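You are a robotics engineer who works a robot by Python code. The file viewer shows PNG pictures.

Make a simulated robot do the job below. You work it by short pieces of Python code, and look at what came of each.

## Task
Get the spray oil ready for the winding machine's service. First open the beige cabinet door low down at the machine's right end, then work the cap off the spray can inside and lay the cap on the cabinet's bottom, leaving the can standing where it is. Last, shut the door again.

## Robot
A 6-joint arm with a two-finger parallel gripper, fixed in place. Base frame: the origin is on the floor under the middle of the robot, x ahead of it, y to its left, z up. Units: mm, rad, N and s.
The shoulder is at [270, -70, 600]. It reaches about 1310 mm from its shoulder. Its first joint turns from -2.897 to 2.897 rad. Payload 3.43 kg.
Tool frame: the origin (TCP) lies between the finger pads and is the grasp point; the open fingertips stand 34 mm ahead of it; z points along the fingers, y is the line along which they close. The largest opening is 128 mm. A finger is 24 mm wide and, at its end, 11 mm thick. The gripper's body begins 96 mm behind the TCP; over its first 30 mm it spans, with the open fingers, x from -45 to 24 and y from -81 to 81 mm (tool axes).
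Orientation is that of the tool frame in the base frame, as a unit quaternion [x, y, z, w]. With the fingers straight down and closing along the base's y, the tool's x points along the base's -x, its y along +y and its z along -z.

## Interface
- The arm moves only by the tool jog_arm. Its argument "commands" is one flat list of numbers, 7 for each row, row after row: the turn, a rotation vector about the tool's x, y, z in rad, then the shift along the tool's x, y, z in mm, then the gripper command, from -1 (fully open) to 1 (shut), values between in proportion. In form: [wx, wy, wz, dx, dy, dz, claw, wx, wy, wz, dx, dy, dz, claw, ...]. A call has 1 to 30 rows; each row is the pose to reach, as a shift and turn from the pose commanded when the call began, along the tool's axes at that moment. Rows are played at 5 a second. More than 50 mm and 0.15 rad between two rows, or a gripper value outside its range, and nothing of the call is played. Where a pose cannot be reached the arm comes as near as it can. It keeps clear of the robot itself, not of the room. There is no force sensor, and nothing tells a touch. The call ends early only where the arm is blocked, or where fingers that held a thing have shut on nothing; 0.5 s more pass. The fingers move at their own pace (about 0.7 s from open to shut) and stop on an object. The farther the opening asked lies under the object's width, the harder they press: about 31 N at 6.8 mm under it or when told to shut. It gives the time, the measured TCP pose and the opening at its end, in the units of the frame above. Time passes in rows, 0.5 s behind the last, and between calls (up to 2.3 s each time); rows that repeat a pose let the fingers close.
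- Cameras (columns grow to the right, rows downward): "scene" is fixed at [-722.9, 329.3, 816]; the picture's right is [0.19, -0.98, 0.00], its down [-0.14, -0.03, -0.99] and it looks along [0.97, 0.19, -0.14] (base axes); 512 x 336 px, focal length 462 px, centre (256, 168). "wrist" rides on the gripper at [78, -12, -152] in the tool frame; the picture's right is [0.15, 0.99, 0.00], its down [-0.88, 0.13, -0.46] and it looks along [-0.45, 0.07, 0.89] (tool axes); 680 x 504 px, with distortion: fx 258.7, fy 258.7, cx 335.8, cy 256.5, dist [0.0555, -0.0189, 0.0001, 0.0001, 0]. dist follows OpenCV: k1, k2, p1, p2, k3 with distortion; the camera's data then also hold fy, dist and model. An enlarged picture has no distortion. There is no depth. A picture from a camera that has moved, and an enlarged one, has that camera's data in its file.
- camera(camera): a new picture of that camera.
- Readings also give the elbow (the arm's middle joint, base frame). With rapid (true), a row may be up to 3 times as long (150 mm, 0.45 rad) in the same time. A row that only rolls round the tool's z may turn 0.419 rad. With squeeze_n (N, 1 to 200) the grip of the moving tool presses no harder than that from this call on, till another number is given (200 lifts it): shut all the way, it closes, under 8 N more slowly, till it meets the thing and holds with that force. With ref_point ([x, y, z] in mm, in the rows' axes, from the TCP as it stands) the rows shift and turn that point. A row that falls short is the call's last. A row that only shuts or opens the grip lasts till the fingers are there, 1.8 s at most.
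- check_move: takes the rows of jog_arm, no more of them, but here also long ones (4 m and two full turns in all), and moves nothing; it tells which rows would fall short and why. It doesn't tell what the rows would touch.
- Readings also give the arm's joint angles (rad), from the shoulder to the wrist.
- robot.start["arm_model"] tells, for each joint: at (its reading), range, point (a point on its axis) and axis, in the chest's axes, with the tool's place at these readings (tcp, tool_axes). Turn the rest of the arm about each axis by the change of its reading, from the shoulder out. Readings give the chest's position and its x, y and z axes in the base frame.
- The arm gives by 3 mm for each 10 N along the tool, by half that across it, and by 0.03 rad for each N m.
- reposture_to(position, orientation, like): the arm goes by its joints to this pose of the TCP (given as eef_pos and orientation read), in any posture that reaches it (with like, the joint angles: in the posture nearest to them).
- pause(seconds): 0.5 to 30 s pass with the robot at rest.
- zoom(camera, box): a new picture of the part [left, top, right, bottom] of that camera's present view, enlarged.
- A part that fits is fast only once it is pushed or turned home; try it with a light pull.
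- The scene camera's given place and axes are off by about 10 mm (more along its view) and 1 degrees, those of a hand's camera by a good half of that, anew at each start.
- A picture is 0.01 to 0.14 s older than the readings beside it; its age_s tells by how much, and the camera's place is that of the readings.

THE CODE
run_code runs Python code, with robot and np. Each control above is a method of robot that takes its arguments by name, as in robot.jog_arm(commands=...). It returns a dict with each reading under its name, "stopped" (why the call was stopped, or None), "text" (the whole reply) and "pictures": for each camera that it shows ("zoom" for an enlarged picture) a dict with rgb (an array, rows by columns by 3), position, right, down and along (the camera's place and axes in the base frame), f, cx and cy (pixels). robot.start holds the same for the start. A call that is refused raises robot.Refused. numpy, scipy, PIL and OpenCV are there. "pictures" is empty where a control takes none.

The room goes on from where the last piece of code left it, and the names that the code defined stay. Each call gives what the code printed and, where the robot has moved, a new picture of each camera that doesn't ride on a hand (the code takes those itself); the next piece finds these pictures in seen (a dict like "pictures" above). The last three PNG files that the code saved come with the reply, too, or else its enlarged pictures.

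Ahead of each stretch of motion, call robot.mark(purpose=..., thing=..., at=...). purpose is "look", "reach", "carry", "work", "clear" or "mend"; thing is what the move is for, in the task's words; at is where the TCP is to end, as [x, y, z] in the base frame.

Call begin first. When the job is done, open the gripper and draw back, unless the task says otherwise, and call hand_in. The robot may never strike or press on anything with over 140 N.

Request:
begin()

```text
The code runs in /workdir/runs/start0.
clock: 0.0
eef_pos: [512.2, 395.6, 793.5]
orientation: [0.0, 1.0, 0.001, 0.0]
grip_width: 128.0
joint angles: [-1.093, 0.01, 0.0, 1.911, -0.002, 1.218, 1.093]
elbow: [291.8, -24.7, 1172.9]
chest position: [271.4, 0.0, 599.1]
chest axes: [[1.0, 0.0, -0.0013], [0.0, 1.0, -0.0003], [0.0013, 0.0003, 1.0]]
at 0 s; pictures: scene
```

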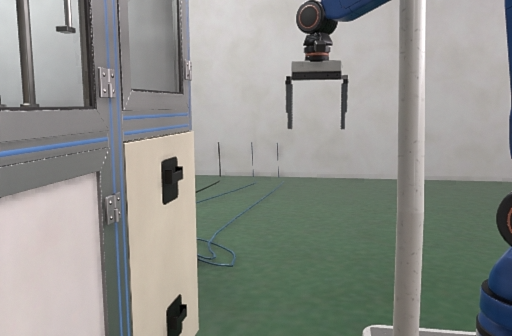

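```python
import json
from PIL import Image
s=robot.start
for k,v in s.items():
    if k!='pictures': print(k,v)
for k,v in s['pictures'].items():
    print(k,{a:b for a,b in v.items() if a!='rgb'})
w=robot.camera(camera='wrist')
print(w['text'])
p=w['pictures']['wrist'];print({a:b for a,b in p.items() if a!='rgb'})
Image.fromarray(p['rgb']).save('w.png')
z=robot.zoom(camera='scene',box=[80,110,270,336])
Image.fromarray(z['pictures']['zoom']['rgb']).save('z.png')
print({a:b for a,b in z['pictures']['zoom'].items() if a!='rgb'})
```

```text
stopped None
text clock: 0.0
eef_pos: [512.2, 395.6, 793.5]
orientation: [0.0, 1.0, 0.001, 0.0]
grip_width: 128.0
joint angles: [-1.093, 0.01, 0.0, 1.911, -0.002, 1.218, 1.093]
elbow: [291.8, -24.7, 1172.9]
chest position: [271.4, 0.0, 599.1]
chest axes: [[1.0, 0.0, -0.0013], [0.0, 1.0, -0.0003], [0.0013, 0.0003, 1.0]]
clock 0.0
eef_pos [512.2, 395.6, 793.5]
orientation [0.0, 1.0, 0.001, 0.0]
grip_width 128.0
joint angles [-1.093, 0.01, 0.0, 1.911, -0.002, 1.218, 1.093]
elbow [291.8, -24.7, 1172.9]
chest position [271.4, 0.0, 599.1]
chest axes [[1.0, 0.0, -0.0013], [0.0, 1.0, -0.0003], [0.0013, 0.0003, 1.0]]
arm_model {'at': [-1.09327, 0.01082, 0.0, 1.91044, -0.00122, 1.21894, 1.09327], 'range': [[-2.86234, 2.86234], [-1.46608, 2.05949], [0.0, 0.0], [0.03491, 2.56563], [-2.86234, 2.86234], [-2.00713, 2.00713], [-3.00197, 3.00197]], 'point': [[-0.6, -70.2, -163.5], [-0.8, -70.2, 1.5], [-0.2, -68.6, 173.2], [21.9, -25.0, 573.5], [96.4, 118.8, 562.2], [239.7, 395.4, 448.7], [239.9, 395.5, 378.7]], 'axis': [[0.0013, 0.0003, -1.0], [-0.8881, 0.4596, -0.001], [0.0, 0.0, 0.0], [-0.8881, 0.4596, -0.001], [0.4321, 0.8343, -0.3425], [-0.8883, 0.4592, -0.0022], [0.003, 0.0011, -1.0]], 'slides': [False, False, False, False, False, False, False],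 'tcp': [240.4, 395.7, 197.7], 'tool_axes': [[-1.0, -0.0004, -0.003], [-0.0004, 1.0, 0.0011], [0.003, 0.0011, -1.0]]}
scene {'position': array([-722.9,  329.3,  816. ]), 'right': array([ 0.1875, -0.9823,  0.    ]), 'down': array([-0.1416, -0.027 , -0.9896]), 'along': array([ 0.972 ,  0.1856, -0.1441]), 'f': 461.6, 'cx': 256.0, 'cy': 168.0, 'age_s': 0.09}
wrist {'position': array([433.7, 386.5, 945.5]), 'right': array([-1.451e-01,  9.894e-01, -7.000e-04]), 'down': array([0.8802, 0.1294, 0.4566]), 'along': array([ 0.4519,  0.0657, -0.8896]), 'f': 258.7, 'cx': 335.8, 'cy': 256.5, 'fy': 258.7, 'dist': array([ 0.0555, -0.0189,  0.0001,  0.0001,  0.    ]), 'model': 'radial', 'age_s': 0.045}
taken
{'position': array([433.7, 386.5, 945.5]), 'right': array([-1.451e-01,  9.894e-01, -7.000e-04]), 'down': array([0.8802, 0.1294, 0.4566]), 'along': array([ 0.4519,  0.0657, -0.8896]), 'f': 258.7, 'cx': 335.8, 'cy': 256.5, 'fy': 258.7, 'dist': array([ 0.0555, -0.0189,  0.0001,  0.0001,  0.    ]), 'model': 'radial', 'age_s': 0.045}
{'position': array([-722.9,  329.3,  816. ]), 'right': array([ 0.1875, -0.9823,  0.    ]), 'down': array([-0.1416, -0.027 , -0.9896]), 'along': array([ 0.972 ,  0.1856, -0.1441]), 'f': 686.2, 'cx': 376.4, 'cy': 86.2, 'age_s': 0.09}
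at 0 s; pictures: w.png, z.png
```

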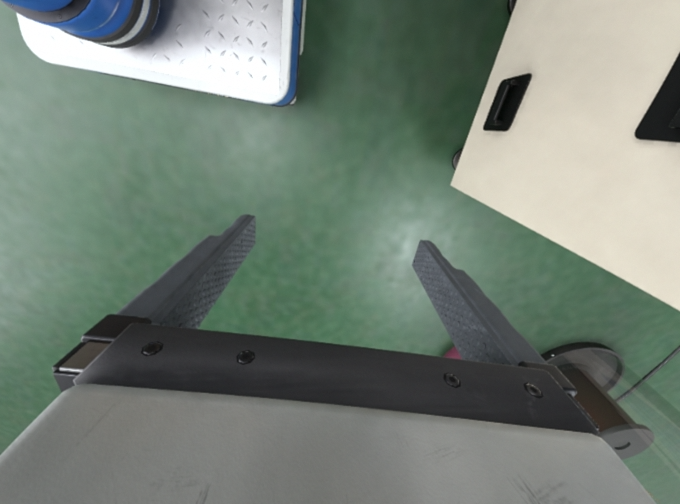

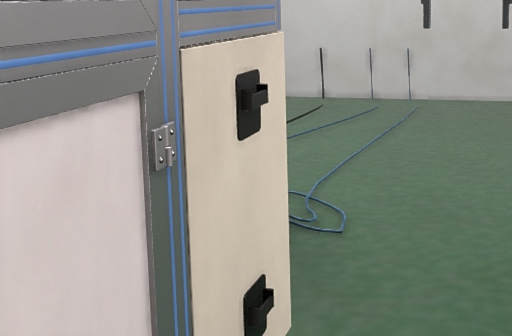

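```python
def zoom(cam,box,name):
    z=robot.zoom(camera=cam,box=box)['pictures']['zoom']
    Image.fromarray(z['rgb']).save(name)
    return z
z1=zoom('scene',[140,145,210,215],'z1.png')
z2=zoom('scene',[140,276,210,336],'z2.png')
z3=zoom('wrist',[430,0,680,200],'z3.png')
for z in (z1,z2,z3): print({a:b for a,b in z.items() if a!='rgb'}, z['rgb'].shape)
```

```text
{'position': array([-722.9,  329.3,  816. ]), 'right': array([ 0.1875, -0.9823,  0.    ]), 'down': array([-0.1416, -0.027 , -0.9896]), 'along': array([ 0.972 ,  0.1856, -0.1441]), 'f': 2215.6, 'cx': 644.8, 'cy': 110.4, 'age_s': 0.09} (336, 512, 3)
{'position': array([-722.9,  329.3,  816. ]), 'right': array([ 0.1875, -0.9823,  0.    ]), 'down': array([-0.1416, -0.027 , -0.9896]), 'along': array([ 0.972 ,  0.1856, -0.1441]), 'f': 2584.8, 'cx': 709.6, 'cy': -604.8, 'age_s': 0.09} (336, 512, 3)
{'position': array([433.7, 386.5, 945.5]), 'right': array([-1.451e-01,  9.894e-01, -7.000e-04]), 'down': array([0.8802, 0.1294, 0.4566]), 'along': array([ 0.4519,  0.0657, -0.8896]), 'f': 659.0, 'cx': -187.6, 'cy': 645.2, 'age_s': 0.045} (507, 680, 3)
at 0 s; pictures: z1.png, z2.png, z3.png
```

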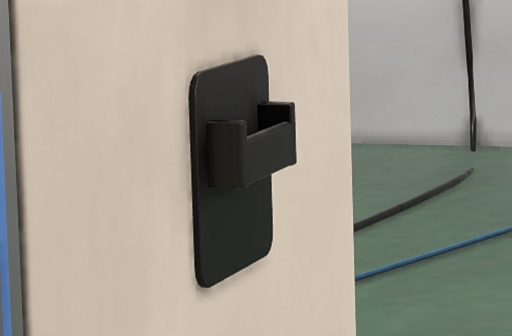

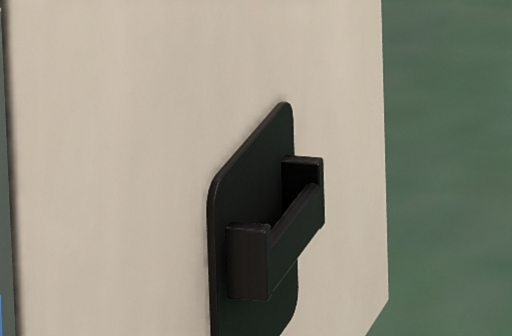

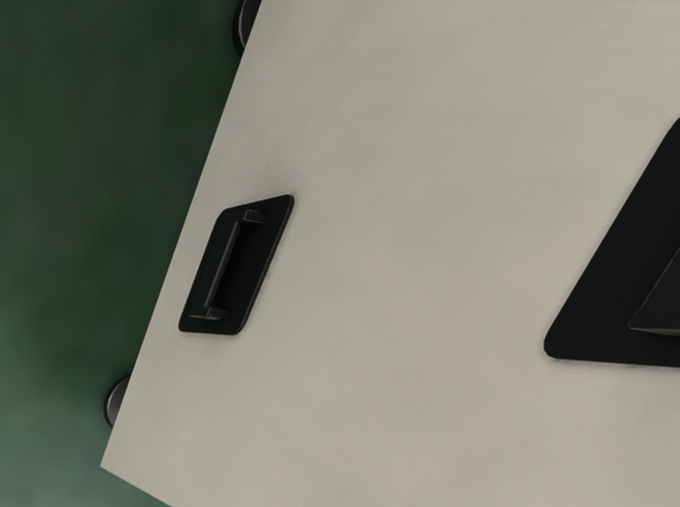

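```python
import cv2
from scipy.spatial.transform import Rotation as Rot
def ray(p,u,v):
    if 'dist' in p and p.get('dist') is not None:
        K=np.array([[p['f'],0,p['cx']],[0,p.get('fy',p['f']),p['cy']],[0,0,1.]])
        x,y=cv2.undistortPoints(np.array([[[u,v]]],float),K,np.array(p['dist'],float))[0,0]
    else:
        x,y=(u-p['cx'])/p['f'],(v-p['cy'])/p['f']
    d=np.array(p['right'])*x+np.array(p['down'])*y+np.array(p['along'])
    return np.array(p['position'],float),d/np.linalg.norm(d)
def tri(*rays):
    A=np.zeros((3,3));b=np.zeros(3)
    for o,d in rays:
        M=np.eye(3)-np.outer(d,d);A+=M;b+=M@o
    X=np.linalg.solve(A,b)
    e=[np.linalg.norm(np.cross(X-o,d)) for o,d in rays]
    return X.round(1),np.round(e,1)
def hit(r,n,c):
    o,d=r;n=np.array(n,float);t=(c-n@o)/(n@d);return (o+t*d).round(1)
def proj(p,X):
    d=np.array(X,float)-p['position']
    x,y,z=d@p['right'],d@p['down'],d@p['along']
    x/=z;y/=z
    if p.get('dist') is not None:
        k1,k2,p1,p2,k3=p['dist'];r2=x*x+y*y
        s=1+k1*r2+k2*r2*r2
        x,y=x*s,y*s
    return np.array([p['f']*x+p['cx'],p['f']*y+p['cy']]).round(1)
w0=p; s0=robot.start['pictures']['scene']
print('door corner',tri(ray(z2,388,300),ray(z3,100,465)))
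print('low plate top far',tri(ray(z2,289,102),ray(z3,240,334)))
print('low plate top near',tri(ray(z2,213,182),ray(z3,293,196)))
print('low post far top out',tri(ray(z2,323,158),ray(z3,192,316)))
print('low post near top out',tri(ray(z2,268,231),ray(z3,243,211)))
za=zoom('scene',[100,100,230,190],'z1.png')
zb=zoom('wrist',[560,0,680,180],'z2.png')
zc=zoom('scene',[330,0,512,336],'z3.png')
```

```text
door corner (array([554. , 757.2, 121. ]), array([4.4, 4.4]))
low plate top far (array([400.7, 755.4, 302.7]), array([6., 6.]))
low plate top near (array([299.8, 752.5, 307.9]), array([4.3, 4.3]))
low post far top out (array([390.9, 729. , 277.1]), array([1.1, 1.1]))
low post near top out (array([310.2, 731.3, 281.6]), array([4.2, 4.2]))
at 0 s; pictures: z1.png, z2.png, z3.png
```

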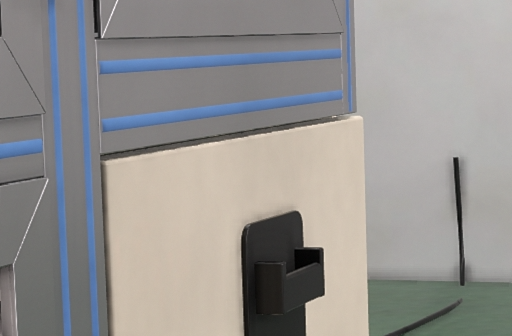

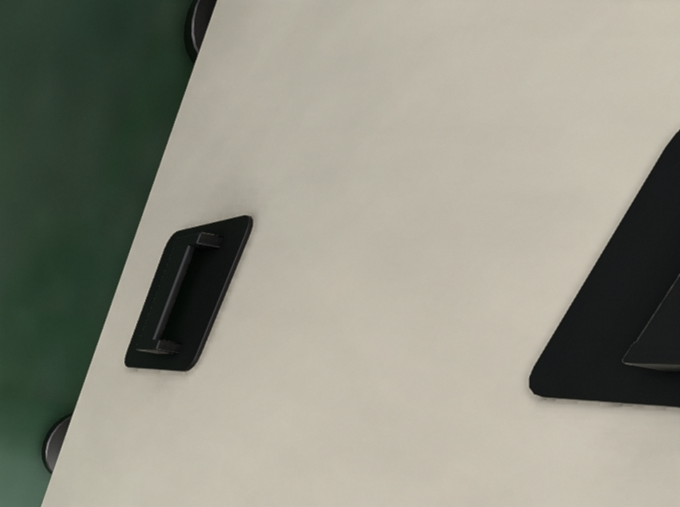

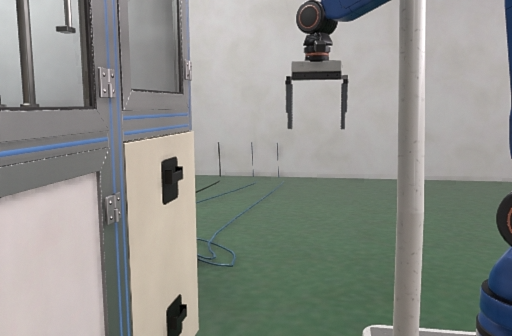

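```python
for nm,r in [('TL',ray(za,103,160)),('TR',ray(za,362,115)),('leftedge low',ray(s0,132,335)),('upper plate TL',ray(z1,194,71)),('upper plate TR',ray(z1,266,53)),('BL',ray(z1,198,290)),('BR',ray(z1,273,255)),
  ('w bottom1',ray(z3,260,0)),('w corner',ray(z3,100,465)),('w edge',ray(w0,679,310)),('w up plate BR',ray(z3,540,358)),('w low plate BR',ray(z3,177,333)),('w low plate TR',ray(z3,240,336)),('w low plate TL',ray(z3,296,193)),('w low plate BL',ray(z3,219,209))]:
    print(nm,hit(r,[0,1,0],757))
print(hit(ray(z3,260,0),[0,0,1],121),hit(ray(z3,100,465),[0,0,1],121))
for nm,r in [('post near top out',ray(z1,243,122)),('post near bot out',ray(z1,243,189)),('post far top out',ray(z1,295,103)),('post far bot out',ray(z1,296,163)),('bar top near',ray(z1,248,137)),('bar top far',ray(z1,290,123))]:
    print(nm,hit(r,[0,1,0],730))
# fingertip check
print(proj(s0,[512.2,395.6+64+5,793.5-34]),proj(s0,[512.2,395.6-64-5,793.5-34]))
print(proj(w0,[512.2,395.6+64,793.5-34]),proj(w0,[512.2,395.6-64,793.5-34]))
zc=zoom('scene',[260,0,380,140],'z3.png')
zd=zoom('scene',[340,236,512,336],'z2.png')
ze=zoom('wrist',[0,0,340,150],'z1.png')
```

```text
TL [123.6 757.  733.6]
TR [553.5 757.  730.3]
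leftedge low [123.7 757.  327.6]
upper plate TL [314.8 757.  675.8]
upper plate TR [416.4 757.  673. ]
BL [311.5 757.  564.5]
BR [419.5 757.  560. ]
w bottom1 [125.4 757.  134.7]
w corner [552.3 757.  131.9]
w edge [554.7 757.  726.5]
w up plate BR [402.8 757.  579.1]
w low plate BR [403.2 757.  202.7]
w low plate TR [402.1 757.  313.1]
w low plate TL [297.4 757.  311.2]
w low plate BL [295.5 757.  197.4]
[120.2 763.3 121. ] [553.9 762.  121. ]
post near top out [310.  730.  651.5]
post near bot out [307.6 730.  618.1]
post far top out [385.8 730.  650.4]
post far bot out [385.2 730.  618.3]
bar top near [316.3 730.  643. ]
bar top far [377.4 730.  641. ]
[292.9 122.1] [345.5 122.6]
[413.  248.4] [249.3 226.2]
at 0 s; pictures: z3.png, z2.png, z1.png
```

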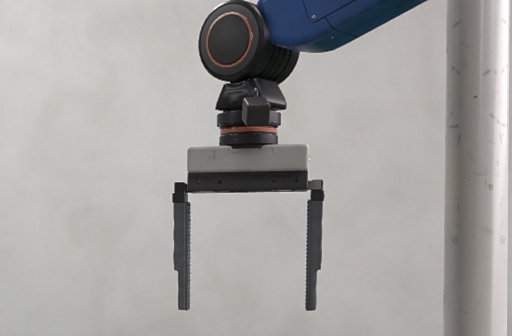

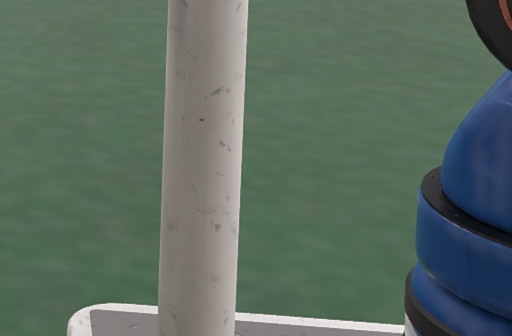

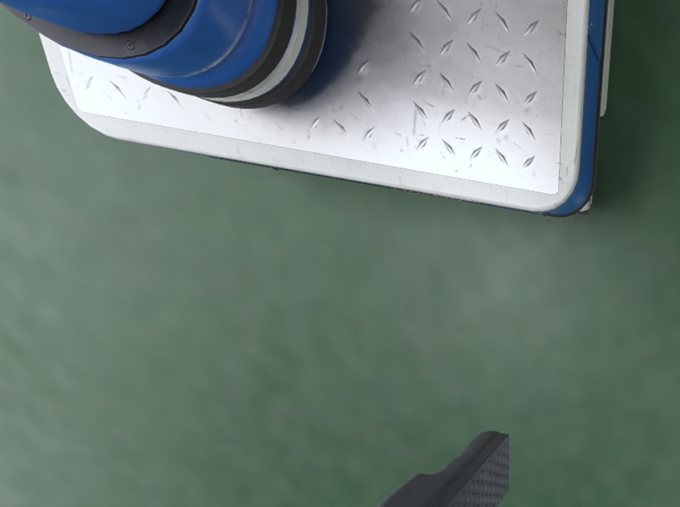

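```python
from scipy.optimize import least_squares
am=robot.start['arm_model']
CH=np.array(robot.start['chest position']);CA=np.array(robot.start['chest axes']).T
Q0=np.array(am['at']);PT=np.array(am['point']);AX=np.array(am['axis']);RNG=np.array(am['range'])
def fk(q,full=False):
    R=np.eye(3);t=np.zeros(3);pts=[]
    for i in range(7):
        pts.append(CH+CA@(R@PT[i]+t))
        if i==2: continue
        Ri=Rot.from_rotvec(AX[i]/np.linalg.norm(AX[i])*(q[i]-Q0[i])).as_matrix()
        t=t+R@(PT[i]-Ri@PT[i]);R=R@Ri
    P=CH+CA@(R@np.array(am['tcp'])+t);Rt=CA@R@np.array(am['tool_axes']).T
    U,_,V=np.linalg.svd(Rt);Rt=U@V
    P=P+Rt[:,2]*3
    return (P,Rt,np.array(pts)) if full else (P,Rt)
IDX=[0,1,3,4,5,6]
def ik(P,R,q0):
    def f(x):
        q=np.zeros(7);q[IDX]=x;p,r=fk(q)
        return np.r_[(p-P)/200,Rot.from_matrix(r.T@R).as_rotvec()]
    s=least_squares(f,np.array(q0)[IDX]);q=np.zeros(7);q[IDX]=s.x
    ok=s.cost<1e-8 and np.all(q>=RNG[:,0]-1e-6) and np.all(q<=RNG[:,1]+1e-6)
    return q,ok
print(fk(Q0,True))
Rh=np.array([[-1,0,0],[0,0,1],[0,1,0]],float).T
q1,ok=ik(np.array([350,620,648.]),Rh,[-1.4,0.5,0,2.2,0,-1.1,1.57]);print(q1.round(3),ok)
for s_ in np.linspace(0,1,9):
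    P,R,pts=fk(Q0+(q1-Q0)*s_,True);print(P.round(),R[:,2].round(2),pts[3].round(),pts[5].round())
print('cart corner',tri(ray(zd,75,312),ray(ze,572,203)))
```

```text
(array([512.06210931, 395.76171179, 793.3687753 ]), array([[-9.99998475e-01, -4.00413362e-04,  1.69976949e-03],
       [-3.99052982e-04,  9.99999600e-01,  8.00595456e-04],
       [-1.70008938e-03,  7.99915937e-04, -9.99998235e-01]]), array([[ 270.58745,  -70.24905,  435.62184],
       [ 270.60195,  -70.19955,  600.6221 ],
       [ 271.42516,  -68.54804,  772.32084],
       [ 294.04555,  -24.82795, 1172.57903],
       [ 368.53086,  118.96866, 1161.13904],
       [ 511.68331,  395.53461, 1047.36977],
       [ 511.79231,  395.61361,  977.36948]]))
[-1.391  0.415  0.     2.461 -0.186 -1.309  1.62 ] True
[512. 396. 793.] [ 0.  0. -1.] [ 294.  -25. 1173.] [ 512.  396. 1047.]
[524. 457. 740.] [ 0.1   0.17 -0.98] [ 305.    2. 1169.] [499. 414. 989.]
[527. 513. 697.] [ 0.18  0.34 -0.92] [ 313.   30. 1165.] [482. 425. 931.]
[518. 561. 665.] [ 0.22  0.51 -0.83] [ 320.   58. 1158.] [463. 431. 875.]
[498. 600. 643.] [ 0.22  0.67 -0.71] [ 324.   86. 1151.] [441. 429. 822.]
[469. 627. 632.] [ 0.2   0.81 -0.55] [ 326.  114. 1142.] [418. 422. 772.]
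[432. 640. 629.] [ 0.15  0.91 -0.38] [ 326.  142. 1131.] [395. 408. 726.]
[391. 638. 635.] [ 0.08  0.98 -0.2 ] [ 324.  170. 1120.] [372. 390. 685.]
[350. 620. 648.] [-0.  1.  0.] [ 319.  197. 1107.] [350. 366. 648.]
cart corner (array([407.1, 265.5, 246.8]), array([1.7, 1.7]))
at 0 s; pictures: none, as the robot has not moved
```

```python
robot.mark(purpose='reach',thing='upper handle of the beige cabinet door',at=[350,712,648])
r=robot.reposture_to(position=[350,625,648],orientation=list(Rot.from_matrix(Rh).as_quat()),like=list(q1))
print(r['text']);last=r
def wrist(name='w.png'):
    p=robot.camera(camera='wrist')['pictures']['wrist'];Image.fromarray(p['rgb']).save(name);return p
w1=wrist()
```

```text
clock: 5.2
eef_pos: [351.0, 624.4, 648.3]
orientation: [0.0, 0.708, 0.706, 0.0]
grip_width: 128.0
joint angles: [-1.395, 0.414, 0.0, 2.445, -0.183, -1.29, 1.623]
elbow: [318.8, 198.2, 1105.3]
chest position: [271.3, 0.4, 599.2]
chest axes: [[1.0, 0.0, -0.0012], [0.0, 1.0, -0.0011], [0.0012, 0.0011, 1.0]]
at 5 s; pictures: scene, w.png
```

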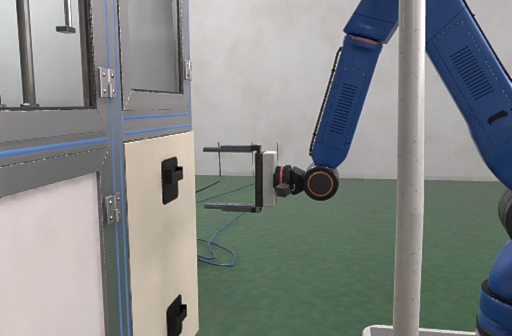

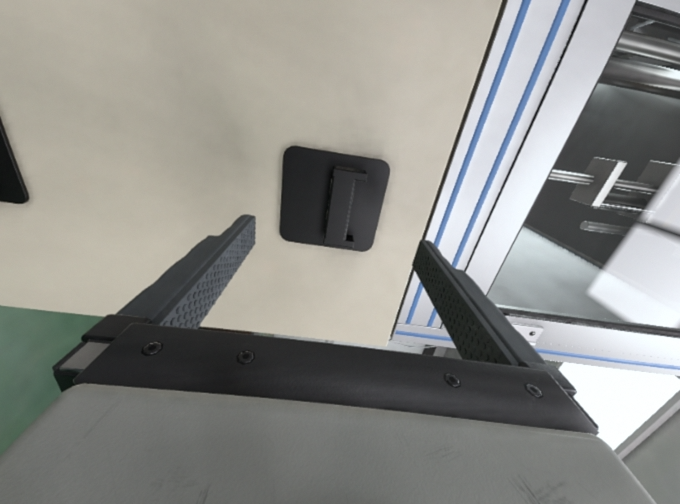

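```python
y1=zoom('wrist',[260,135,410,260],'z1.png')
y2=zoom('wrist',[200,270,460,380],'z2.png')
y3=zoom('scene',[150,130,290,222],'z3.png')
```

```text
at 5 s; pictures: z1.png, z2.png, z3.png
```

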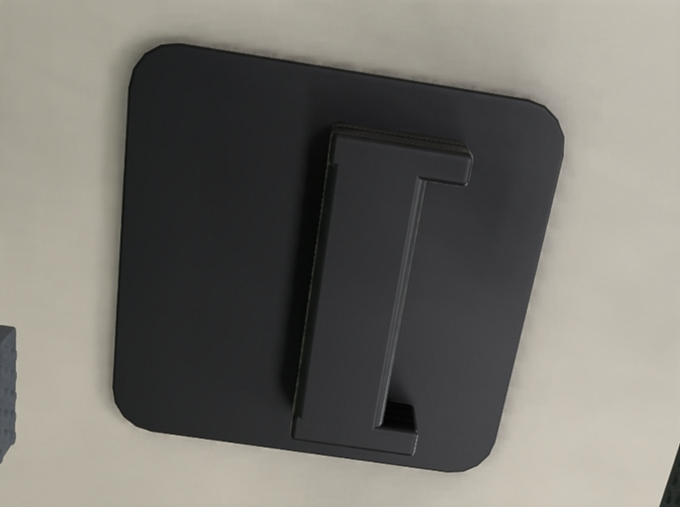

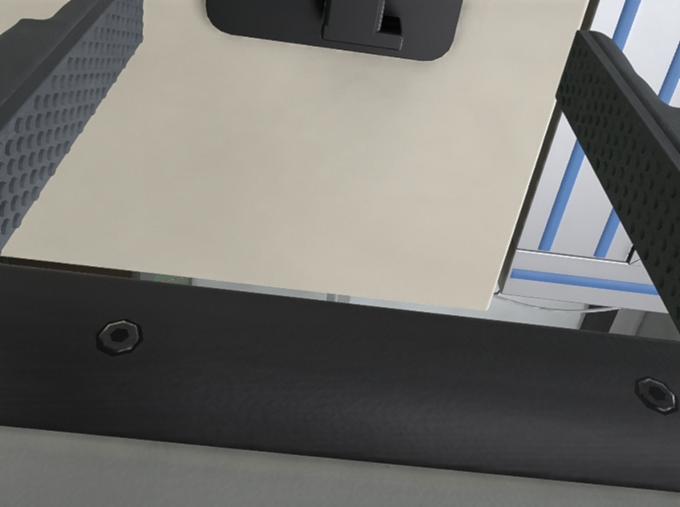

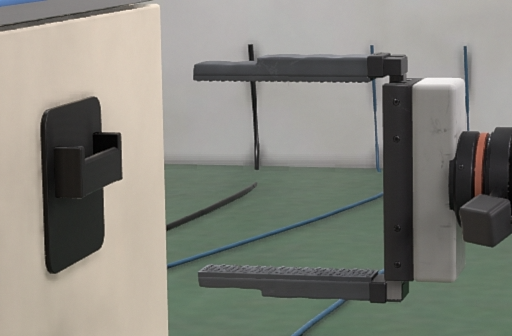

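```python
f1=zoom('wrist',[210,195,290,265],'z1.png')
f2=zoom('wrist',[390,220,470,290],'z2.png')
f3=zoom('scene',[105,120,165,180],'z3.png')
def pose(r): return np.array(r['eef_pos'],float),Rot.from_quat(r['orientation']).as_matrix()
P1,R1=pose(last)
for c in [(12,-64,34),(-12,-64,34)]: print(proj(f1,P1+R1@c))
for c in [(12,64,34),(-12,64,34)]: print(proj(f2,P1+R1@c))
```

```text
[354.6 127.6]
[354.9 340.6]
[273.5 113.6]
[211.6 309.3]
at 5 s; pictures: z1.png, z2.png, z3.png
```

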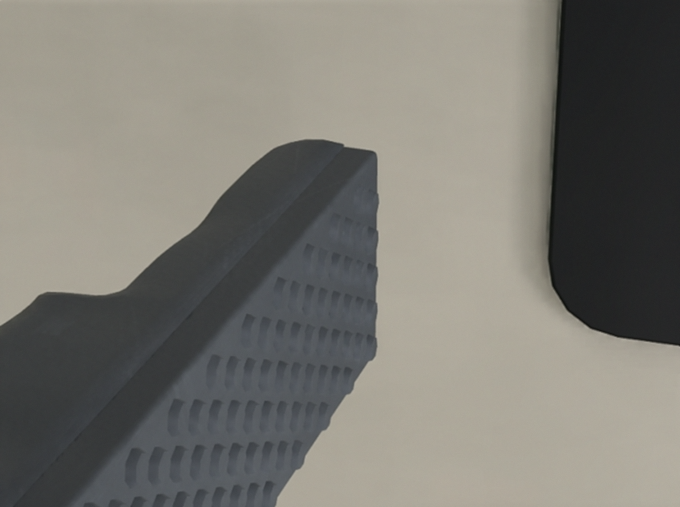

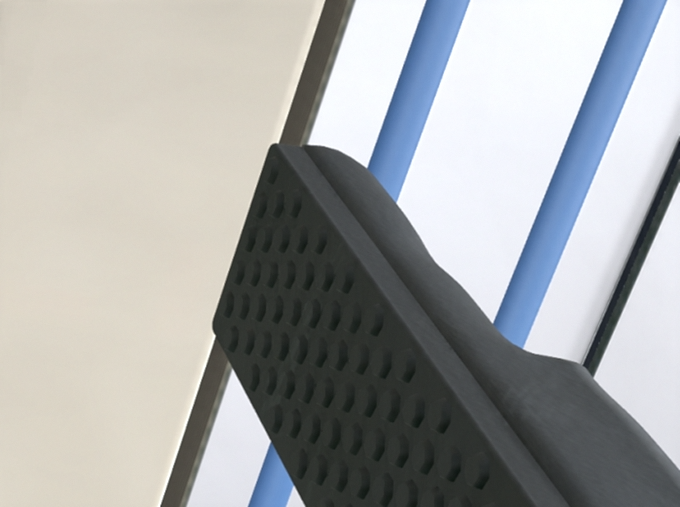

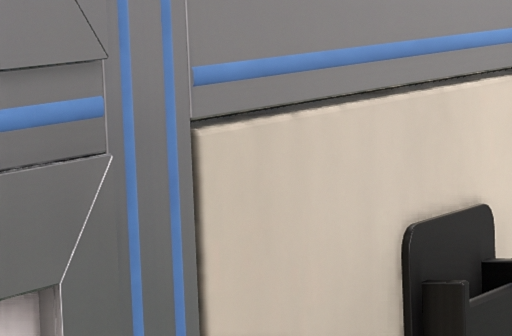

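```python
P0,R0=pose(robot.start)
def corr(p,c):
    M=np.array([p['right'],p['down'],p['along']]).T
    q=dict(p);q['position']=p['position']+M@c[3:6]
    M2=M@Rot.from_rotvec(c[:3]).as_matrix()
    q['right'],q['down'],q['along']=M2.T
    return q
def projf(p,X):
    d=np.array(X,float)-p['position']
    x,y,z=d@p['right'],d@p['down'],d@p['along']
    x/=z;y/=z
    if p.get('dist') is not None:
        k1,k2,p1,p2,k3=p['dist'];r2=x*x+y*y
        s=1+k1*r2+k2*r2*r2
        x,y=x*s,y*s
    return np.array([p['f']*x+p['cx'],p['f']*y+p['cy']])
def isS(p): return abs(p['position'][0]+722.9)<1
names=['yd','ang','xl','xr','zb','zt','hx','hw','yo','zu','zl','ph']
g0=np.array([757,0,124,554,130,745,350,38,27,650,270,16.])
def geo(g):
    d=dict(zip(names,g))
    def W(x,o,z): return np.array([x,d['yd']+d['ang']*(x-350)-o,z])
    return d,W
def obs(g):
    d,W=geo(g)
    hx,hw,yo,zu,zl,ph=[d[k] for k in ['hx','hw','yo','zu','zl','ph']]
    return [
 (f1,P1+R1@[12,-64,34],(377,150)),(f1,P1+R1@[-12,-64,34],(377,360)),(f2,P1+R1@[12,64,34],(273,142)),(f2,P1+R1@[-12,64,34],(212,333)),
 (zc,P0+R0@[12,69.5,34],(183.5,309.5)),(zc,P0+R0@[12,-69.5,34],(311,309.5)),(y3,P1+R1@[12,69.5,34],(194,73)),(y3,P1+R1@[12,-69.5,34],(198,280)),
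 (z2,W(d['xr'],0,d['zb']),(388,300)),(z3,W(d['xr'],0,d['zb']),(100,465)),
 (za,W(d['xr'],0,d['zt']),(362,115)),(y2,W(d['xr'],0,d['zt']),(488,311)),(y3,W(d['xr'],0,d['zt']),(160,4)),
 (f3,W(d['xl'],0,d['zt']),(198,128)),
 (z1,W(hx-hw,yo,zu+ph),(243,122)),(z1,W(hx-hw,yo,zu-ph),(243,189)),(z1,W(hx+hw,yo,zu+ph),(295,103)),(z1,W(hx+hw,yo,zu-ph),(296,163)),
 (y1,W(hx-hw,yo,zu+ph),(473,153)),(y1,W(hx-hw,yo,zu-ph),(331,134)),(y1,W(hx+hw,yo,zu+ph),(415,456)),(y1,W(hx+hw,yo,zu-ph),(291,438)),
 (z2,W(hx+hw,yo,zl+ph),(323,158)),(z2,W(hx-hw,yo,zl+ph),(268,231)),(z2,W(hx-hw,yo,zl-ph),(268,302)),
 (zb,W(hx-hw,yo,zl+ph),(200,233)),(zb,W(hx+hw,yo,zl+ph),(158,351)),(zb,W(hx+hw,yo,zl-ph),(140,349)),
 ]
def res(x):
    cs,cw,g=x[:6],x[6:12],x[12:]
    out=[]
    for p,X,uv in obs(g):
        S=isS(p);k=p['f']/(461.6 if S else 258.7)
        out+=list((projf(corr(p,cs if S else cw),X)-uv)/k/0.4)
    out+=list(cs[:3]/0.015)+list(cs[3:]/[10,10,15])+list(cw[:3]/0.008)+list(cw[3:]/5)
    return np.array(out)
s=least_squares(res,np.r_[np.zeros(12),g0],loss='soft_l1',x_scale='jac')
CS,CW=s.x[:6],s.x[6:12];G=dict(zip(names,s.x[12:].round(4)))
print(CS.round(4),CW.round(4),G);print(res(s.x).round(1))
```

```text
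[ 1.1700e-02  2.3000e-03  9.1000e-03  1.0946e+00 -3.6479e+00 -7.7983e+00] [-8.0000e-04  1.7000e-03 -7.3000e-03 -1.4533e+00 -2.4529e+00 -3.6216e+00] {'yd': np.float64(747.6902), 'ang': np.float64(0.0094), 'xl': np.float64(107.9949), 'xr': np.float64(545.2401), 'zb': np.float64(146.3974), 'zt': np.float64(751.546), 'hx': np.float64(345.639), 'hw': np.float64(39.2088), 'yo': np.float64(21.0971), 'zu': np.float64(653.9776), 'zl': np.float64(284.1199), 'ph': np.float64(16.5832)}
[ 0.4  0.4 -0.4 -0.4  0.2 -0.1 -0.3 -0.2  0.7  0.3  0.5  0.6 -0.5 -0.6
  0.6 -1.3  0.3  0.3  0.7  0.3 -0.   0.7  1.   0.4 -0.8 -0.   0.1  0.7
 -0.6  0.1  0.5 -0.6 -0.6 -0.6 -0.2  0.3  0.3  1.5  1.  -0.6 -1.4 -0.3
 -0.9  0.1  0.1 -0.3 -0.6  0.1  0.5 -0.2  1.  -0.  -0.5 -1.1 -3.4  0.2
  0.8  0.2  0.6  0.1 -0.4 -0.5 -0.1  0.2 -0.9 -0.3 -0.5 -0.7]
at 5 s; pictures: none, as the robot has not moved
```

```python
from scipy.spatial.transform import Slerp
CMD=[np.array([350,625,648.]),Rh.copy(),128.]
def claw(w): return float(np.clip(1-w/64,-1,1))
def rows(wp):
    P,R,_=CMD;o=[]
    for p,r,w in wp:
        o+=list(Rot.from_matrix(R.T@r).as_rotvec())+list(R.T@(np.array(p,float)-P))+[claw(w)]
    return [float(v) for v in o]
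def play(wp,**k):
    global last
    assert len(wp)<=30
    last=robot.jog_arm(commands=rows(wp),**k)
    if last['stopped']:
        print('STOPPED',last['text']);p,r=pose(last);CMD[:]=[p,r,wp[-1][2]]
    else:
        CMD[:]=[np.array(wp[-1][0],float),wp[-1][1].copy(),wp[-1][2]]
    p,r=pose(last)
    print('t',last['clock'],'pos',p,'err',(p-CMD[0]).round(1),'rot',Rot.from_matrix(r@CMD[1].T).as_rotvec().round(3),'grip',last['grip_width'],'q',last['joint angles'])
    return last
def line(a,b,n,ease=True):
    sl=Slerp([0,1],Rot.from_matrix([a[1],b[1]]));o=[]
    for i in range(1,n+1):
        s=i/n
        if ease: s=0.5*s+0.5*(3*s*s-2*s**3)
        o.append((np.array(a[0],float)*(1-s)+np.array(b[0],float)*s,sl(min(s,1)).as_matrix(),a[2]*(1-s)+b[2]*s))
    return o
def C(p): return corr(p,CS if isS(p) else CW)
print(hit(ray(C(y1),337,165),[0,1,0],726.6),hit(ray(C(y1),418,178),[0,1,0],726.6),hit(ray(C(y1),302,418),[0,1,0],726.6),hit(ray(C(y1),376,427),[0,1,0],726.6))
robot.mark(purpose='reach',thing='upper handle of the beige cabinet door',at=[345,707,649])
play(line(CMD,([345,707,649],Rh,44),5))
a1=zoom('scene',[150,150,230,210],'z1.png');a2=zoom('wrist',[250,160,430,310],'z2.png')
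```

```text
[313.5 726.6 639.5] [313.5 726.6 658.8] [378.5 726.6 639.9] [378.1 726.6 659.5]
t 6.6 pos [342.6 707.6 647.7] err [-2.4  0.6 -1.3] rot [-0.003  0.001 -0.001] grip 44.6 q [-1.433, 0.483, 0.0, 2.272, -0.147, -1.189, 1.627]
at 7 s; pictures: scene, z1.png, z2.png
```

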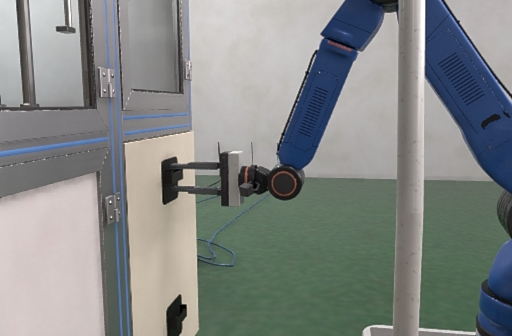

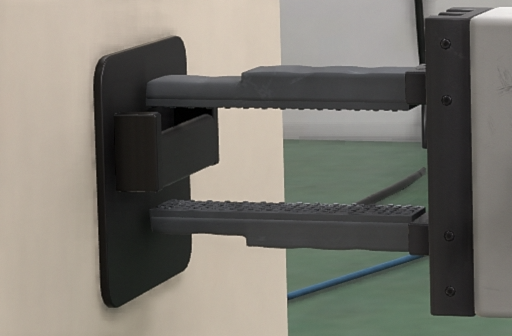

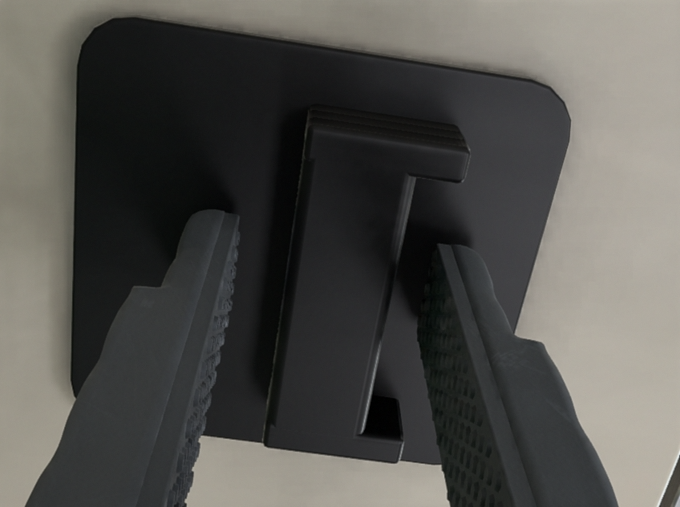

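```python
for u1,u2 in [((473,153),(472,152)),((331,134),(309,128)),((415,456),(402,463)),((291,438),(264,446)),((418,178),(407,175)),((376,427),(358,435)),((337,165),(316,160))]:
    print(tri(ray(C(y1),*u1),ray(C(a2),*u2)))
robot.mark(purpose='work',thing='beige cabinet door: grip its handle and pull it open',at=[344,687,649])
Pg=np.array([346,707,650.])
play([(Pg,Rh,0)]*4)
a3=zoom('scene',[105,115,225,215],'z1.png')
play(line(CMD,(Pg+[0,-20,0],Rh,0),5))
a4=zoom('scene',[105,115,225,215],'z2.png');w2=wrist()
```

```text
(array([305.5, 723.6, 670. ]), array([0.1, 0.1]))
(array([307.1, 729.1, 637.5]), array([0.5, 0.5]))
(array([388.1, 734. , 672.6]), array([0.4, 0.4]))
(array([387.6, 733.3, 638.1]), array([0.2, 0.2]))
(array([314.2, 731. , 659.3]), array([0.1, 0.1]))
(array([380.8, 733. , 660.3]), array([0.2, 0.2]))
(array([314.5, 733. , 640. ]), array([0.4, 0.4]))
t 7.5 pos [344.7 706.9 649.1] err [-1.3 -0.1 -0.9] rot [-0.003  0.     0.   ] grip 23.8 q [-1.431, 0.482, 0.0, 2.272, -0.148, -1.185, 1.627]
t 8.9 pos [348.2 687.6 650.4] err [2.2 0.6 0.4] rot [-0.006  0.001  0.007] grip 23.8 q [-1.417, 0.464, 0.0, 2.311, -0.173, -1.208, 1.63]
at 9 s; pictures: scene, z1.png, z2.png, w.png
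```

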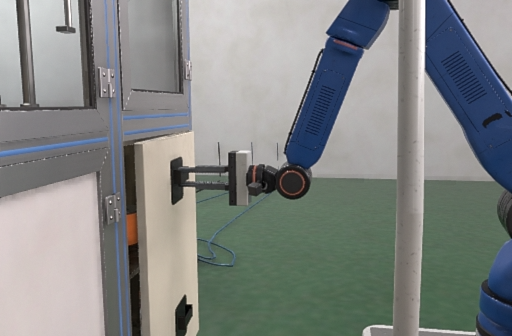

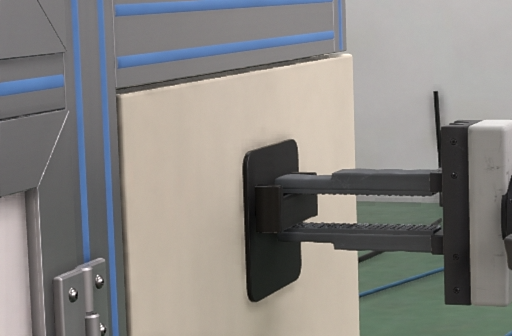

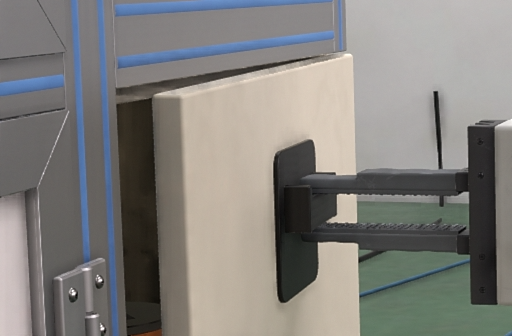

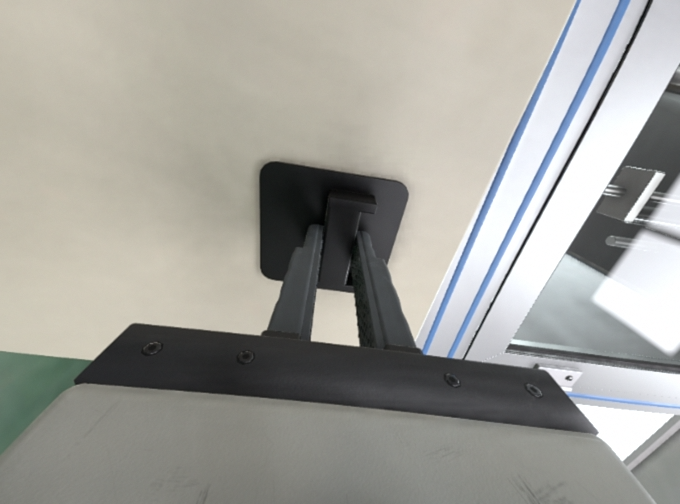

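```python
b1=zoom('wrist',[270,180,410,300],'z1.png');b2=zoom('scene',[160,155,220,200],'z2.png');b3=zoom('scene',[100,180,190,290],'z3.png')
print(hit(ray(C(a3),122,94),[0,1,0],748))
print(hit(ray(C(a4),183,96),[1,0,0],117),hit(ray(C(a4),156,94),[1,0,0],115))
```

```text
[114.9 748.  751.4]
[117.  710.9 750.3] [115.  726.7 751.5]
at 9 s; pictures: z1.png, z2.png, z3.png
```

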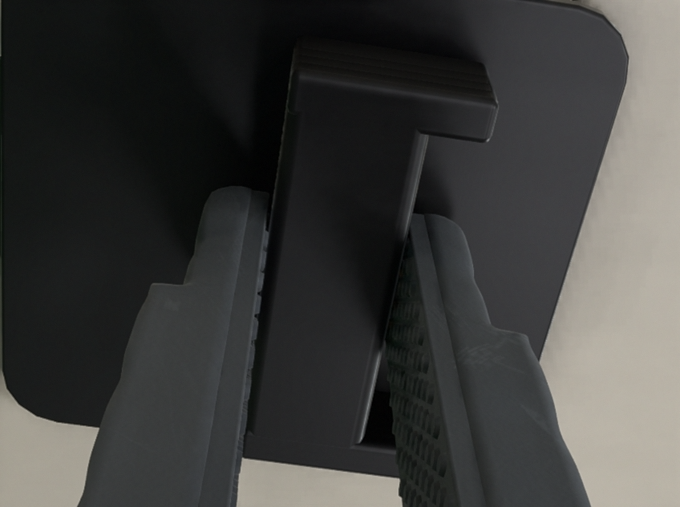

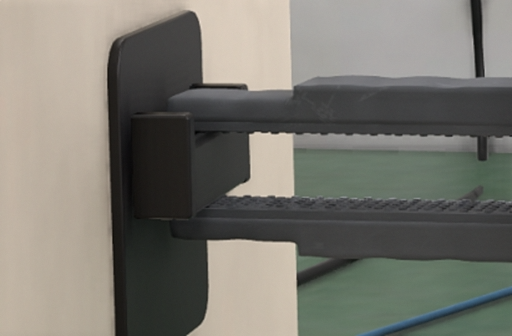

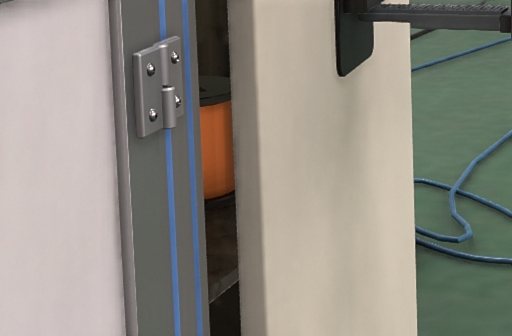

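```python
def Rz(a): return Rot.from_rotvec([0,0,a]).as_matrix()
H=np.array([544,757,0.]);B0=np.array([345.5,731,650.])   # bar point, 24 mm ahead of the TCP
def doorpose(th,lag,w=0,back=0):
    B=H+Rz(th)@(B0-H);R=Rz(th-lag)@Rh
    return (B-R[:,2]*(24+back),R,w)
q=np.array(last['joint angles'])
def lagf(th): return 0.095+0.16*max(0,(th-0.1)/1.45)
for th in np.linspace(0.1,1.55,7):
    p,R,_=doorpose(th,lagf(th));q,ok=ik(p,R,q);print(round(th,2),p.round(),q.round(2),ok,fk(q,True)[2][3].round())
robot.mark(purpose='work',thing='beige cabinet door: swing it open',at=[float(v) for v in doorpose(1.55,lagf(1.55))[0]])
play([doorpose(t,lagf(t)) for t in np.linspace(0.1,0.6,9)[1:]])
c1=zoom('wrist',[270,180,410,300],'z1.png');w3=wrist()
```

```text
0.1 [349. 687. 650.] [-1.41  0.47  0.    2.32 -0.17 -1.22  1.63] True [ 317.  224. 1091.]
0.34 [371. 643. 650.] [-1.25  0.45  0.    2.36 -0.57 -1.29  1.75] True [ 363.  204. 1097.]
0.58 [403. 604. 650.] [-1.08  0.46  0.    2.33 -0.96 -1.36  1.85] True [ 411.  190. 1093.]
0.82 [443. 574. 650.] [-0.94  0.5   0.    2.23 -1.31 -1.46  1.96] True [ 458.  184. 1080.]
1.07 [489. 555. 650.] [-0.84  0.57  0.    2.08 -1.59 -1.58  2.06] True [ 502.  189. 1058.]
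1.31 [539. 547. 650.] [-0.79  0.66  0.    1.88 -1.81 -1.73  2.16] True [ 542.  204. 1026.]
1.55 [589. 551. 650.] [-0.78  0.77  0.    1.64 -1.97 -1.91  2.23] True [577. 230. 982.]
t 10.9 pos [401.6 596.9 648.2] err [-3.7 -4.9 -1.8] rot [0.001 0.    0.027] grip 23.7 q [-1.065, 0.463, 0.0, 2.325, -1.012, -1.379, 1.869]
at 11 s; pictures: scene, z1.png, w.png
```

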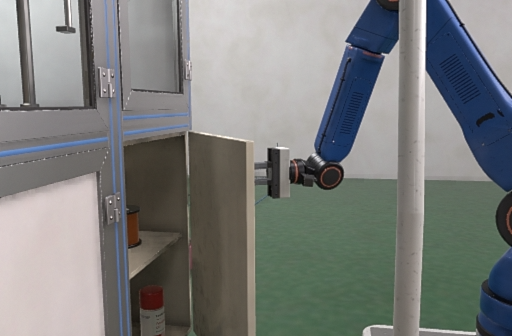

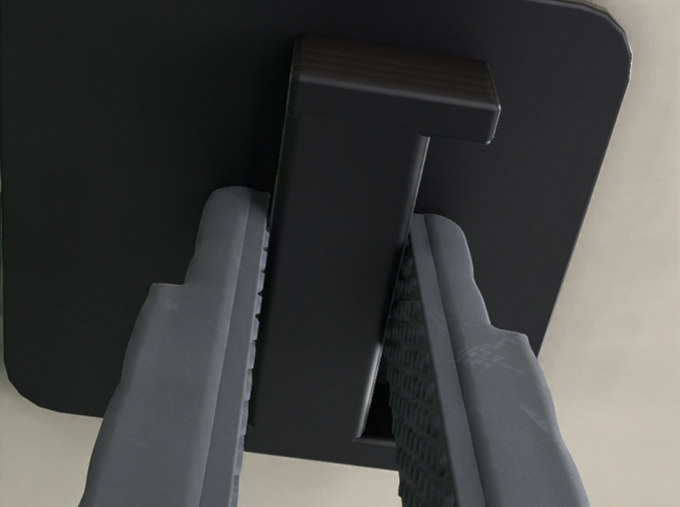

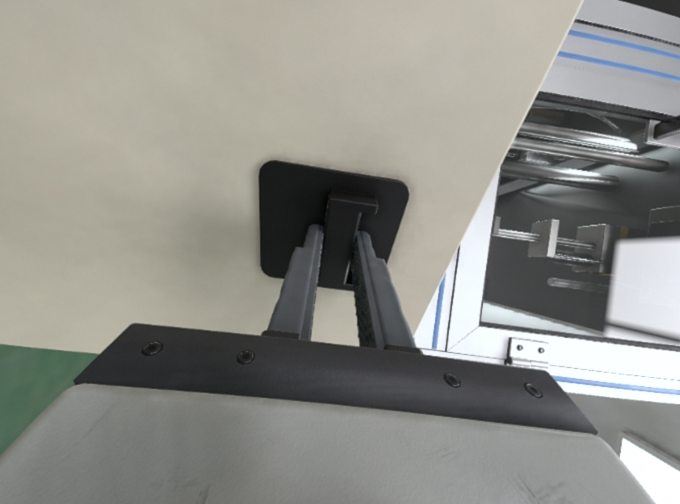

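```python
d1=zoom('scene',[175,115,265,175],'z1.png');d2=zoom('scene',[115,270,205,336],'z2.png');d3=zoom('scene',[110,190,230,290],'z3.png')
print(projf(C(d1),[545.2,749.5,751.5]))
```

```text
[107.04867465  90.12817892]
at 11 s; pictures: z1.png, z2.png, z3.png
```

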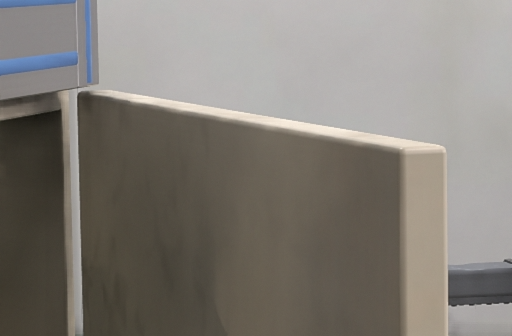

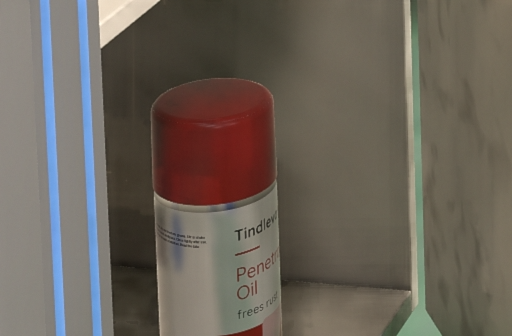

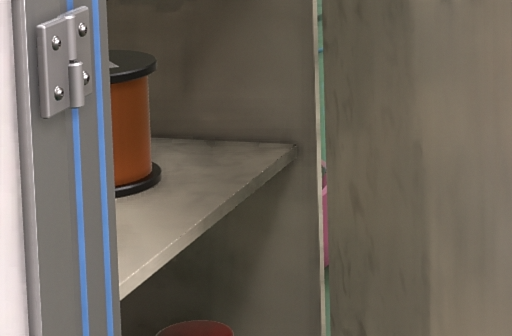

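```python
print('pink',tri(ray(C(w0),452,350),ray(C(d3),326,215)),hit(ray(C(w0),452,350),[0,0,1],0),'disc',hit(ray(C(w0),580,365),[0,0,1],0))
o,d=ray(C(d1),446,150)
for Hh in ([545,749],[546,746],[547,744]):
  for th in (0.58,0.6,0.62):
    X=np.r_[Hh,0]+Rz(th)@(np.array([113,746,751.5])-np.r_[Hh,0]);print(Hh,th,projf(C(d1),X).round())
p,R=pose(last);print('bar',p+24*R[:,2])
for Hh in ([545,749],[546,746],[547,744]):
    print([round(float(np.linalg.norm(np.array(b)[:2]-Hh)),1) for b in ([344.7,730.9],[348.0,711.6],p+24*R[:,2])])
```

```text
pink (array([1182.5,  984.7,  164.5]), array([4.1, 4.1])) [1338.6 1104.5    0. ] disc [1327.6 1755.9    0. ]
[545, 749] 0.58 [428. 145.]
[545, 749] 0.6 [450. 144.]
[545, 749] 0.62 [471. 143.]
[546, 746] 0.58 [430. 145.]
[546, 746] 0.6 [452. 144.]
[546, 746] 0.62 [474. 143.]
[547, 744] 0.58 [432. 145.]
[547, 744] 0.6 [454. 144.]
[547, 744] 0.62 [476. 143.]
bar [390.5900119  618.22554983 648.23296404]
[201.1, 200.5, 202.3]
[201.9, 201.0, 201.2]
[202.7, 201.6, 200.7]
at 11 s; pictures: none, as the robot has not moved
```

```python
H=np.array([546,745,0.]);B0=np.array([345.2,731,649.5])
wp=[doorpose(t,0.125) for t in np.linspace(0.6,1.48,12)[1:]]
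print(robot.check_move(commands=rows(wp))['text'])
print(ik(wp[-1][0],wp[-1][1],[-0.78,0.77,0,1.64,-1.97,-1.91,2.23]))
robot.mark(purpose='work',thing='beige cabinet door: swing it open',at=[float(v) for v in wp[-1][0]])
play(wp)
c2=zoom('wrist',[270,180,410,300],'z1.png');w4=wrist()
```

```text
every row is in reach
(array([-0.7961217 ,  0.7498796 ,  0.        ,  1.67874205, -2.01256045,
       -1.92489705,  2.20349784]), np.True_)
t 13.5 pos [565.9 536.4 648.9] err [ 0.7 -2.2 -0.6] rot [ 0.002 -0.002  0.013] grip 23.8 q [-0.799, 0.745, 0.0, 1.679, -2.023, -1.93, 2.203]
at 13 s; pictures: scene, z1.png, w.png
```

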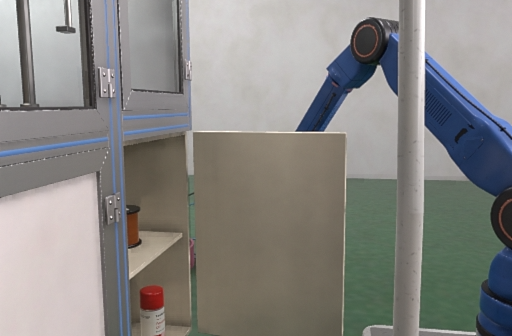

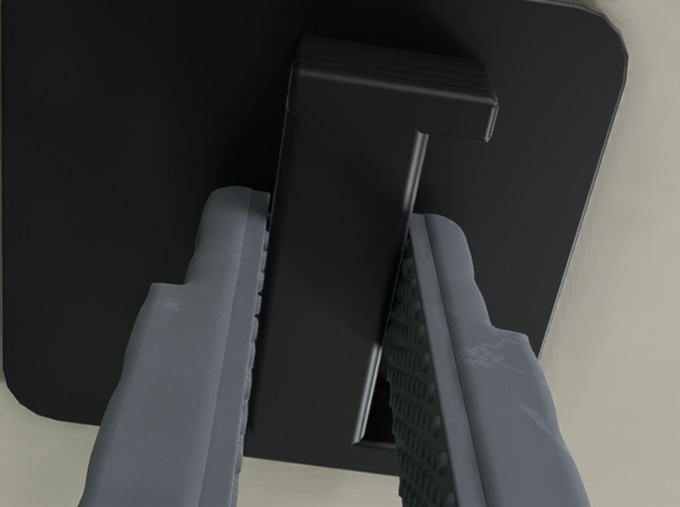

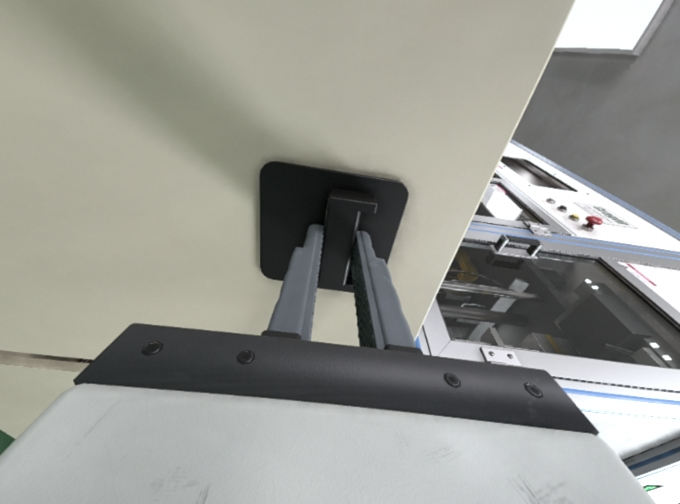

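```python
from scipy.interpolate import PchipInterpolator, CubicSpline
P_open,R_open=pose(last)
def ori(head,pitch,roll):
    # heading, pitch down, roll (0: camera under the hand, 90: as on the handle), degrees
    h,p,r=np.radians([head,pitch,roll])
    z=np.array([np.cos(h)*np.cos(p),np.sin(h)*np.cos(p),-np.sin(p)])
    y=np.array([-np.sin(h),np.cos(h),0]);x=np.cross(y,z)
    return np.array([x,y,z]).T@Rz(r)
print(ori(90,0,90).round(2),Rh)
def boxd(p,lo,hi):
    return np.linalg.norm(np.maximum(np.maximum(np.array(lo)-p,p-np.array(hi)),0))
def clear(P,R,w,q,th=1.48):
    S=[('fing',P+R@[0,s*(w/2+7),z],15) for s in(-1,1) for z in(25,0,-30,-60,-90)]
    S+=[('body',P+R@[x,y,z],5) for x in(-45,24) for y in(-81,-40,0,40,81) for z in(-96,-150)]
    S+=[('cam',P+R@[78,-12,-160],35),('wrist',P+R@[0,0,-200],50),('wrist',P+R@[0,0,-254],75)]
    pts=fk(q,True)[2]
    S+=[('fore',pts[3]*(1-s)+pts[5]*s,65) for s in np.linspace(0,1,8)]+[('upper',pts[1]*(1-s)+pts[3]*s,95) for s in np.linspace(0,1,8)]
    o={}
    for n,p,r in S:
        for k,d in(('door',boxd(H+Rz(-th)@(p-H),[112,745,140],[547,768,753])),('mach',boxd(p,[-2000,750,0],[570,1500,2000])),('cart',boxd(p,[-420,-270,0],[412,275,255]))):
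            if k not in o or d-r<o[k][0]: o[k]=(int(d-r),n)
    return o
def spline(keys,n=None,vmax=44,wmax=0.13):
    K=np.array(keys,float)
    d=[max(np.linalg.norm(b[:3]-a[:3])/vmax,Rot.from_matrix(ori(*a[3:6]).T@ori(*b[3:6])).magnitude()/wmax) for a,b in zip(K[:-1],K[1:])]
    t=np.r_[0,np.cumsum(d)];f=PchipInterpolator(t,K)
    tt=np.linspace(0,t[-1],400);V=f(tt)
    dd=[max(np.linalg.norm(b[:3]-a[:3])/vmax,Rot.from_matrix(ori(*a[3:6]).T@ori(*b[3:6])).magnitude()/wmax) for a,b in zip(V[:-1],V[1:])]
    L=np.r_[0,np.cumsum(dd)]
    n=n or int(np.ceil(L[-1]+1.7))
    wts=np.ones(n);wts[0]=wts[-1]=0.4
    if n>4: wts[1]=wts[-2]=0.75
    s=np.cumsum(wts)/wts.sum()*L[-1]
    return [(v[:3],ori(*v[3:6]),v[6]) for v in f(np.interp(s,L,tt))]
def sim(wp,th=1.48,step=2):
    q=np.array(last['joint angles'])
    for i,(p,R,w) in enumerate(wp):
        q,ok=ik(p,R,q)
        if i%step==0 or i==len(wp)-1 or not ok: print(i,p.round(),q.round(2),ok,clear(p,R,w,q,th))
hd=90+np.degrees(1.48-0.125)
keys=[[*CMD[0],hd,0,90,50],[603,529,653,hd,0,90,50],[612,527,745,hd-10,8,80,55],[540,535,845,138,18,58,65],[400,560,825,112,24,32,80],[320,590,660,95,27,8,95],[310,640,430,90,27,0,105]]
wp=spline(keys);print(len(wp));sim(wp)
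print(robot.check_move(commands=rows(wp))['text'])
for dep in (1100,1150,1200,1250):
    o,d=ray(C(d2),213,103);print(dep,(o+d*dep/(d@C(d2)['along'])).round(),123*dep/d2['f'])
```

```text
[[-1. -0.  0.]
 [ 0.  0.  1.]
 [-0.  1.  0.]] [[-1.  0.  0.]
 [ 0.  0.  1.]
 [ 0.  1.  0.]]
23
0 [582. 534. 650.] [-0.78  0.76  0.    1.65 -2.02 -1.94  2.21] True {'door': (14, 'fing'), 'mach': (195, 'fing'), 'cart': (250, 'upper')}
2 [611. 527. 704.] [-0.73  0.67  0.    1.64 -2.01 -1.9   2.22] True {'door': (41, 'fing'), 'mach': (199, 'fing'), 'cart': (250, 'upper')}
4 [605. 528. 778.] [-0.72  0.51  0.    1.69 -1.96 -1.76  2.17] True {'door': (50, 'fing'), 'mach': (192, 'fing'), 'cart': (250, 'upper')}
6 [563. 532. 836.] [-0.75  0.33  0.    1.8  -1.9  -1.56  2.1 ] True {'door': (39, 'fing'), 'mach': (180, 'fing'), 'cart': (250, 'upper')}
8 [507. 540. 843.] [-0.83  0.18  0.    1.96 -1.81 -1.3   1.95] True {'door': (36, 'fing'), 'mach': (168, 'fing'), 'cart': (250, 'upper')}
10 [435. 552. 834.] [-0.98  0.05  0.    2.12 -1.66 -0.96  1.78] True {'door': (45, 'cam'), 'mach': (155, 'fing'), 'cart': (250, 'upper')}
12 [373. 567. 802.] [-1.19 -0.01  0.    2.25 -1.4  -0.61  1.47] True {'door': (45, 'body'), 'mach': (141, 'fing'), 'cart': (250, 'upper')}
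14 [336. 579. 727.] [-1.34  0.05  0.    2.35 -0.83 -0.48  0.83] True {'door': (58, 'body'), 'mach': (131, 'fing'), 'cart': (250, 'upper')}
16 [319. 593. 645.] [-1.42  0.19  0.    2.41 -0.37 -0.58  0.34] True {'door': (76, 'wrist'), 'mach': (118, 'fing'), 'cart': (250, 'upper')}
18 [313. 610. 561.] [-1.46  0.37  0.    2.42 -0.18 -0.75  0.12] True {'door': (94, 'body'), 'mach': (101, 'fing'), 'cart': (250, 'upper')}
20 [310. 629. 478.] [-1.48  0.55  0.    2.4  -0.1  -0.91  0.03] True {'door': (101, 'body'), 'mach': (83, 'fing'), 'cart': (250, 'upper')}
22 [310. 640. 430.] [-1.49  0.66  0.    2.37 -0.09 -0.99  0.01] True {'door': (103, 'body'), 'mach': (72, 'fing'), 'cart': (223, 'cam')}
every row is in reach
1100 [257. 769. 388.] 57.579368456889945
1150 [302. 789. 369.] 60.196612477657666
1200 [347. 809. 349.] 62.813856498425395
1250 [392. 829. 329.] 65.43110051919312
at 13 s; pictures: scene
```

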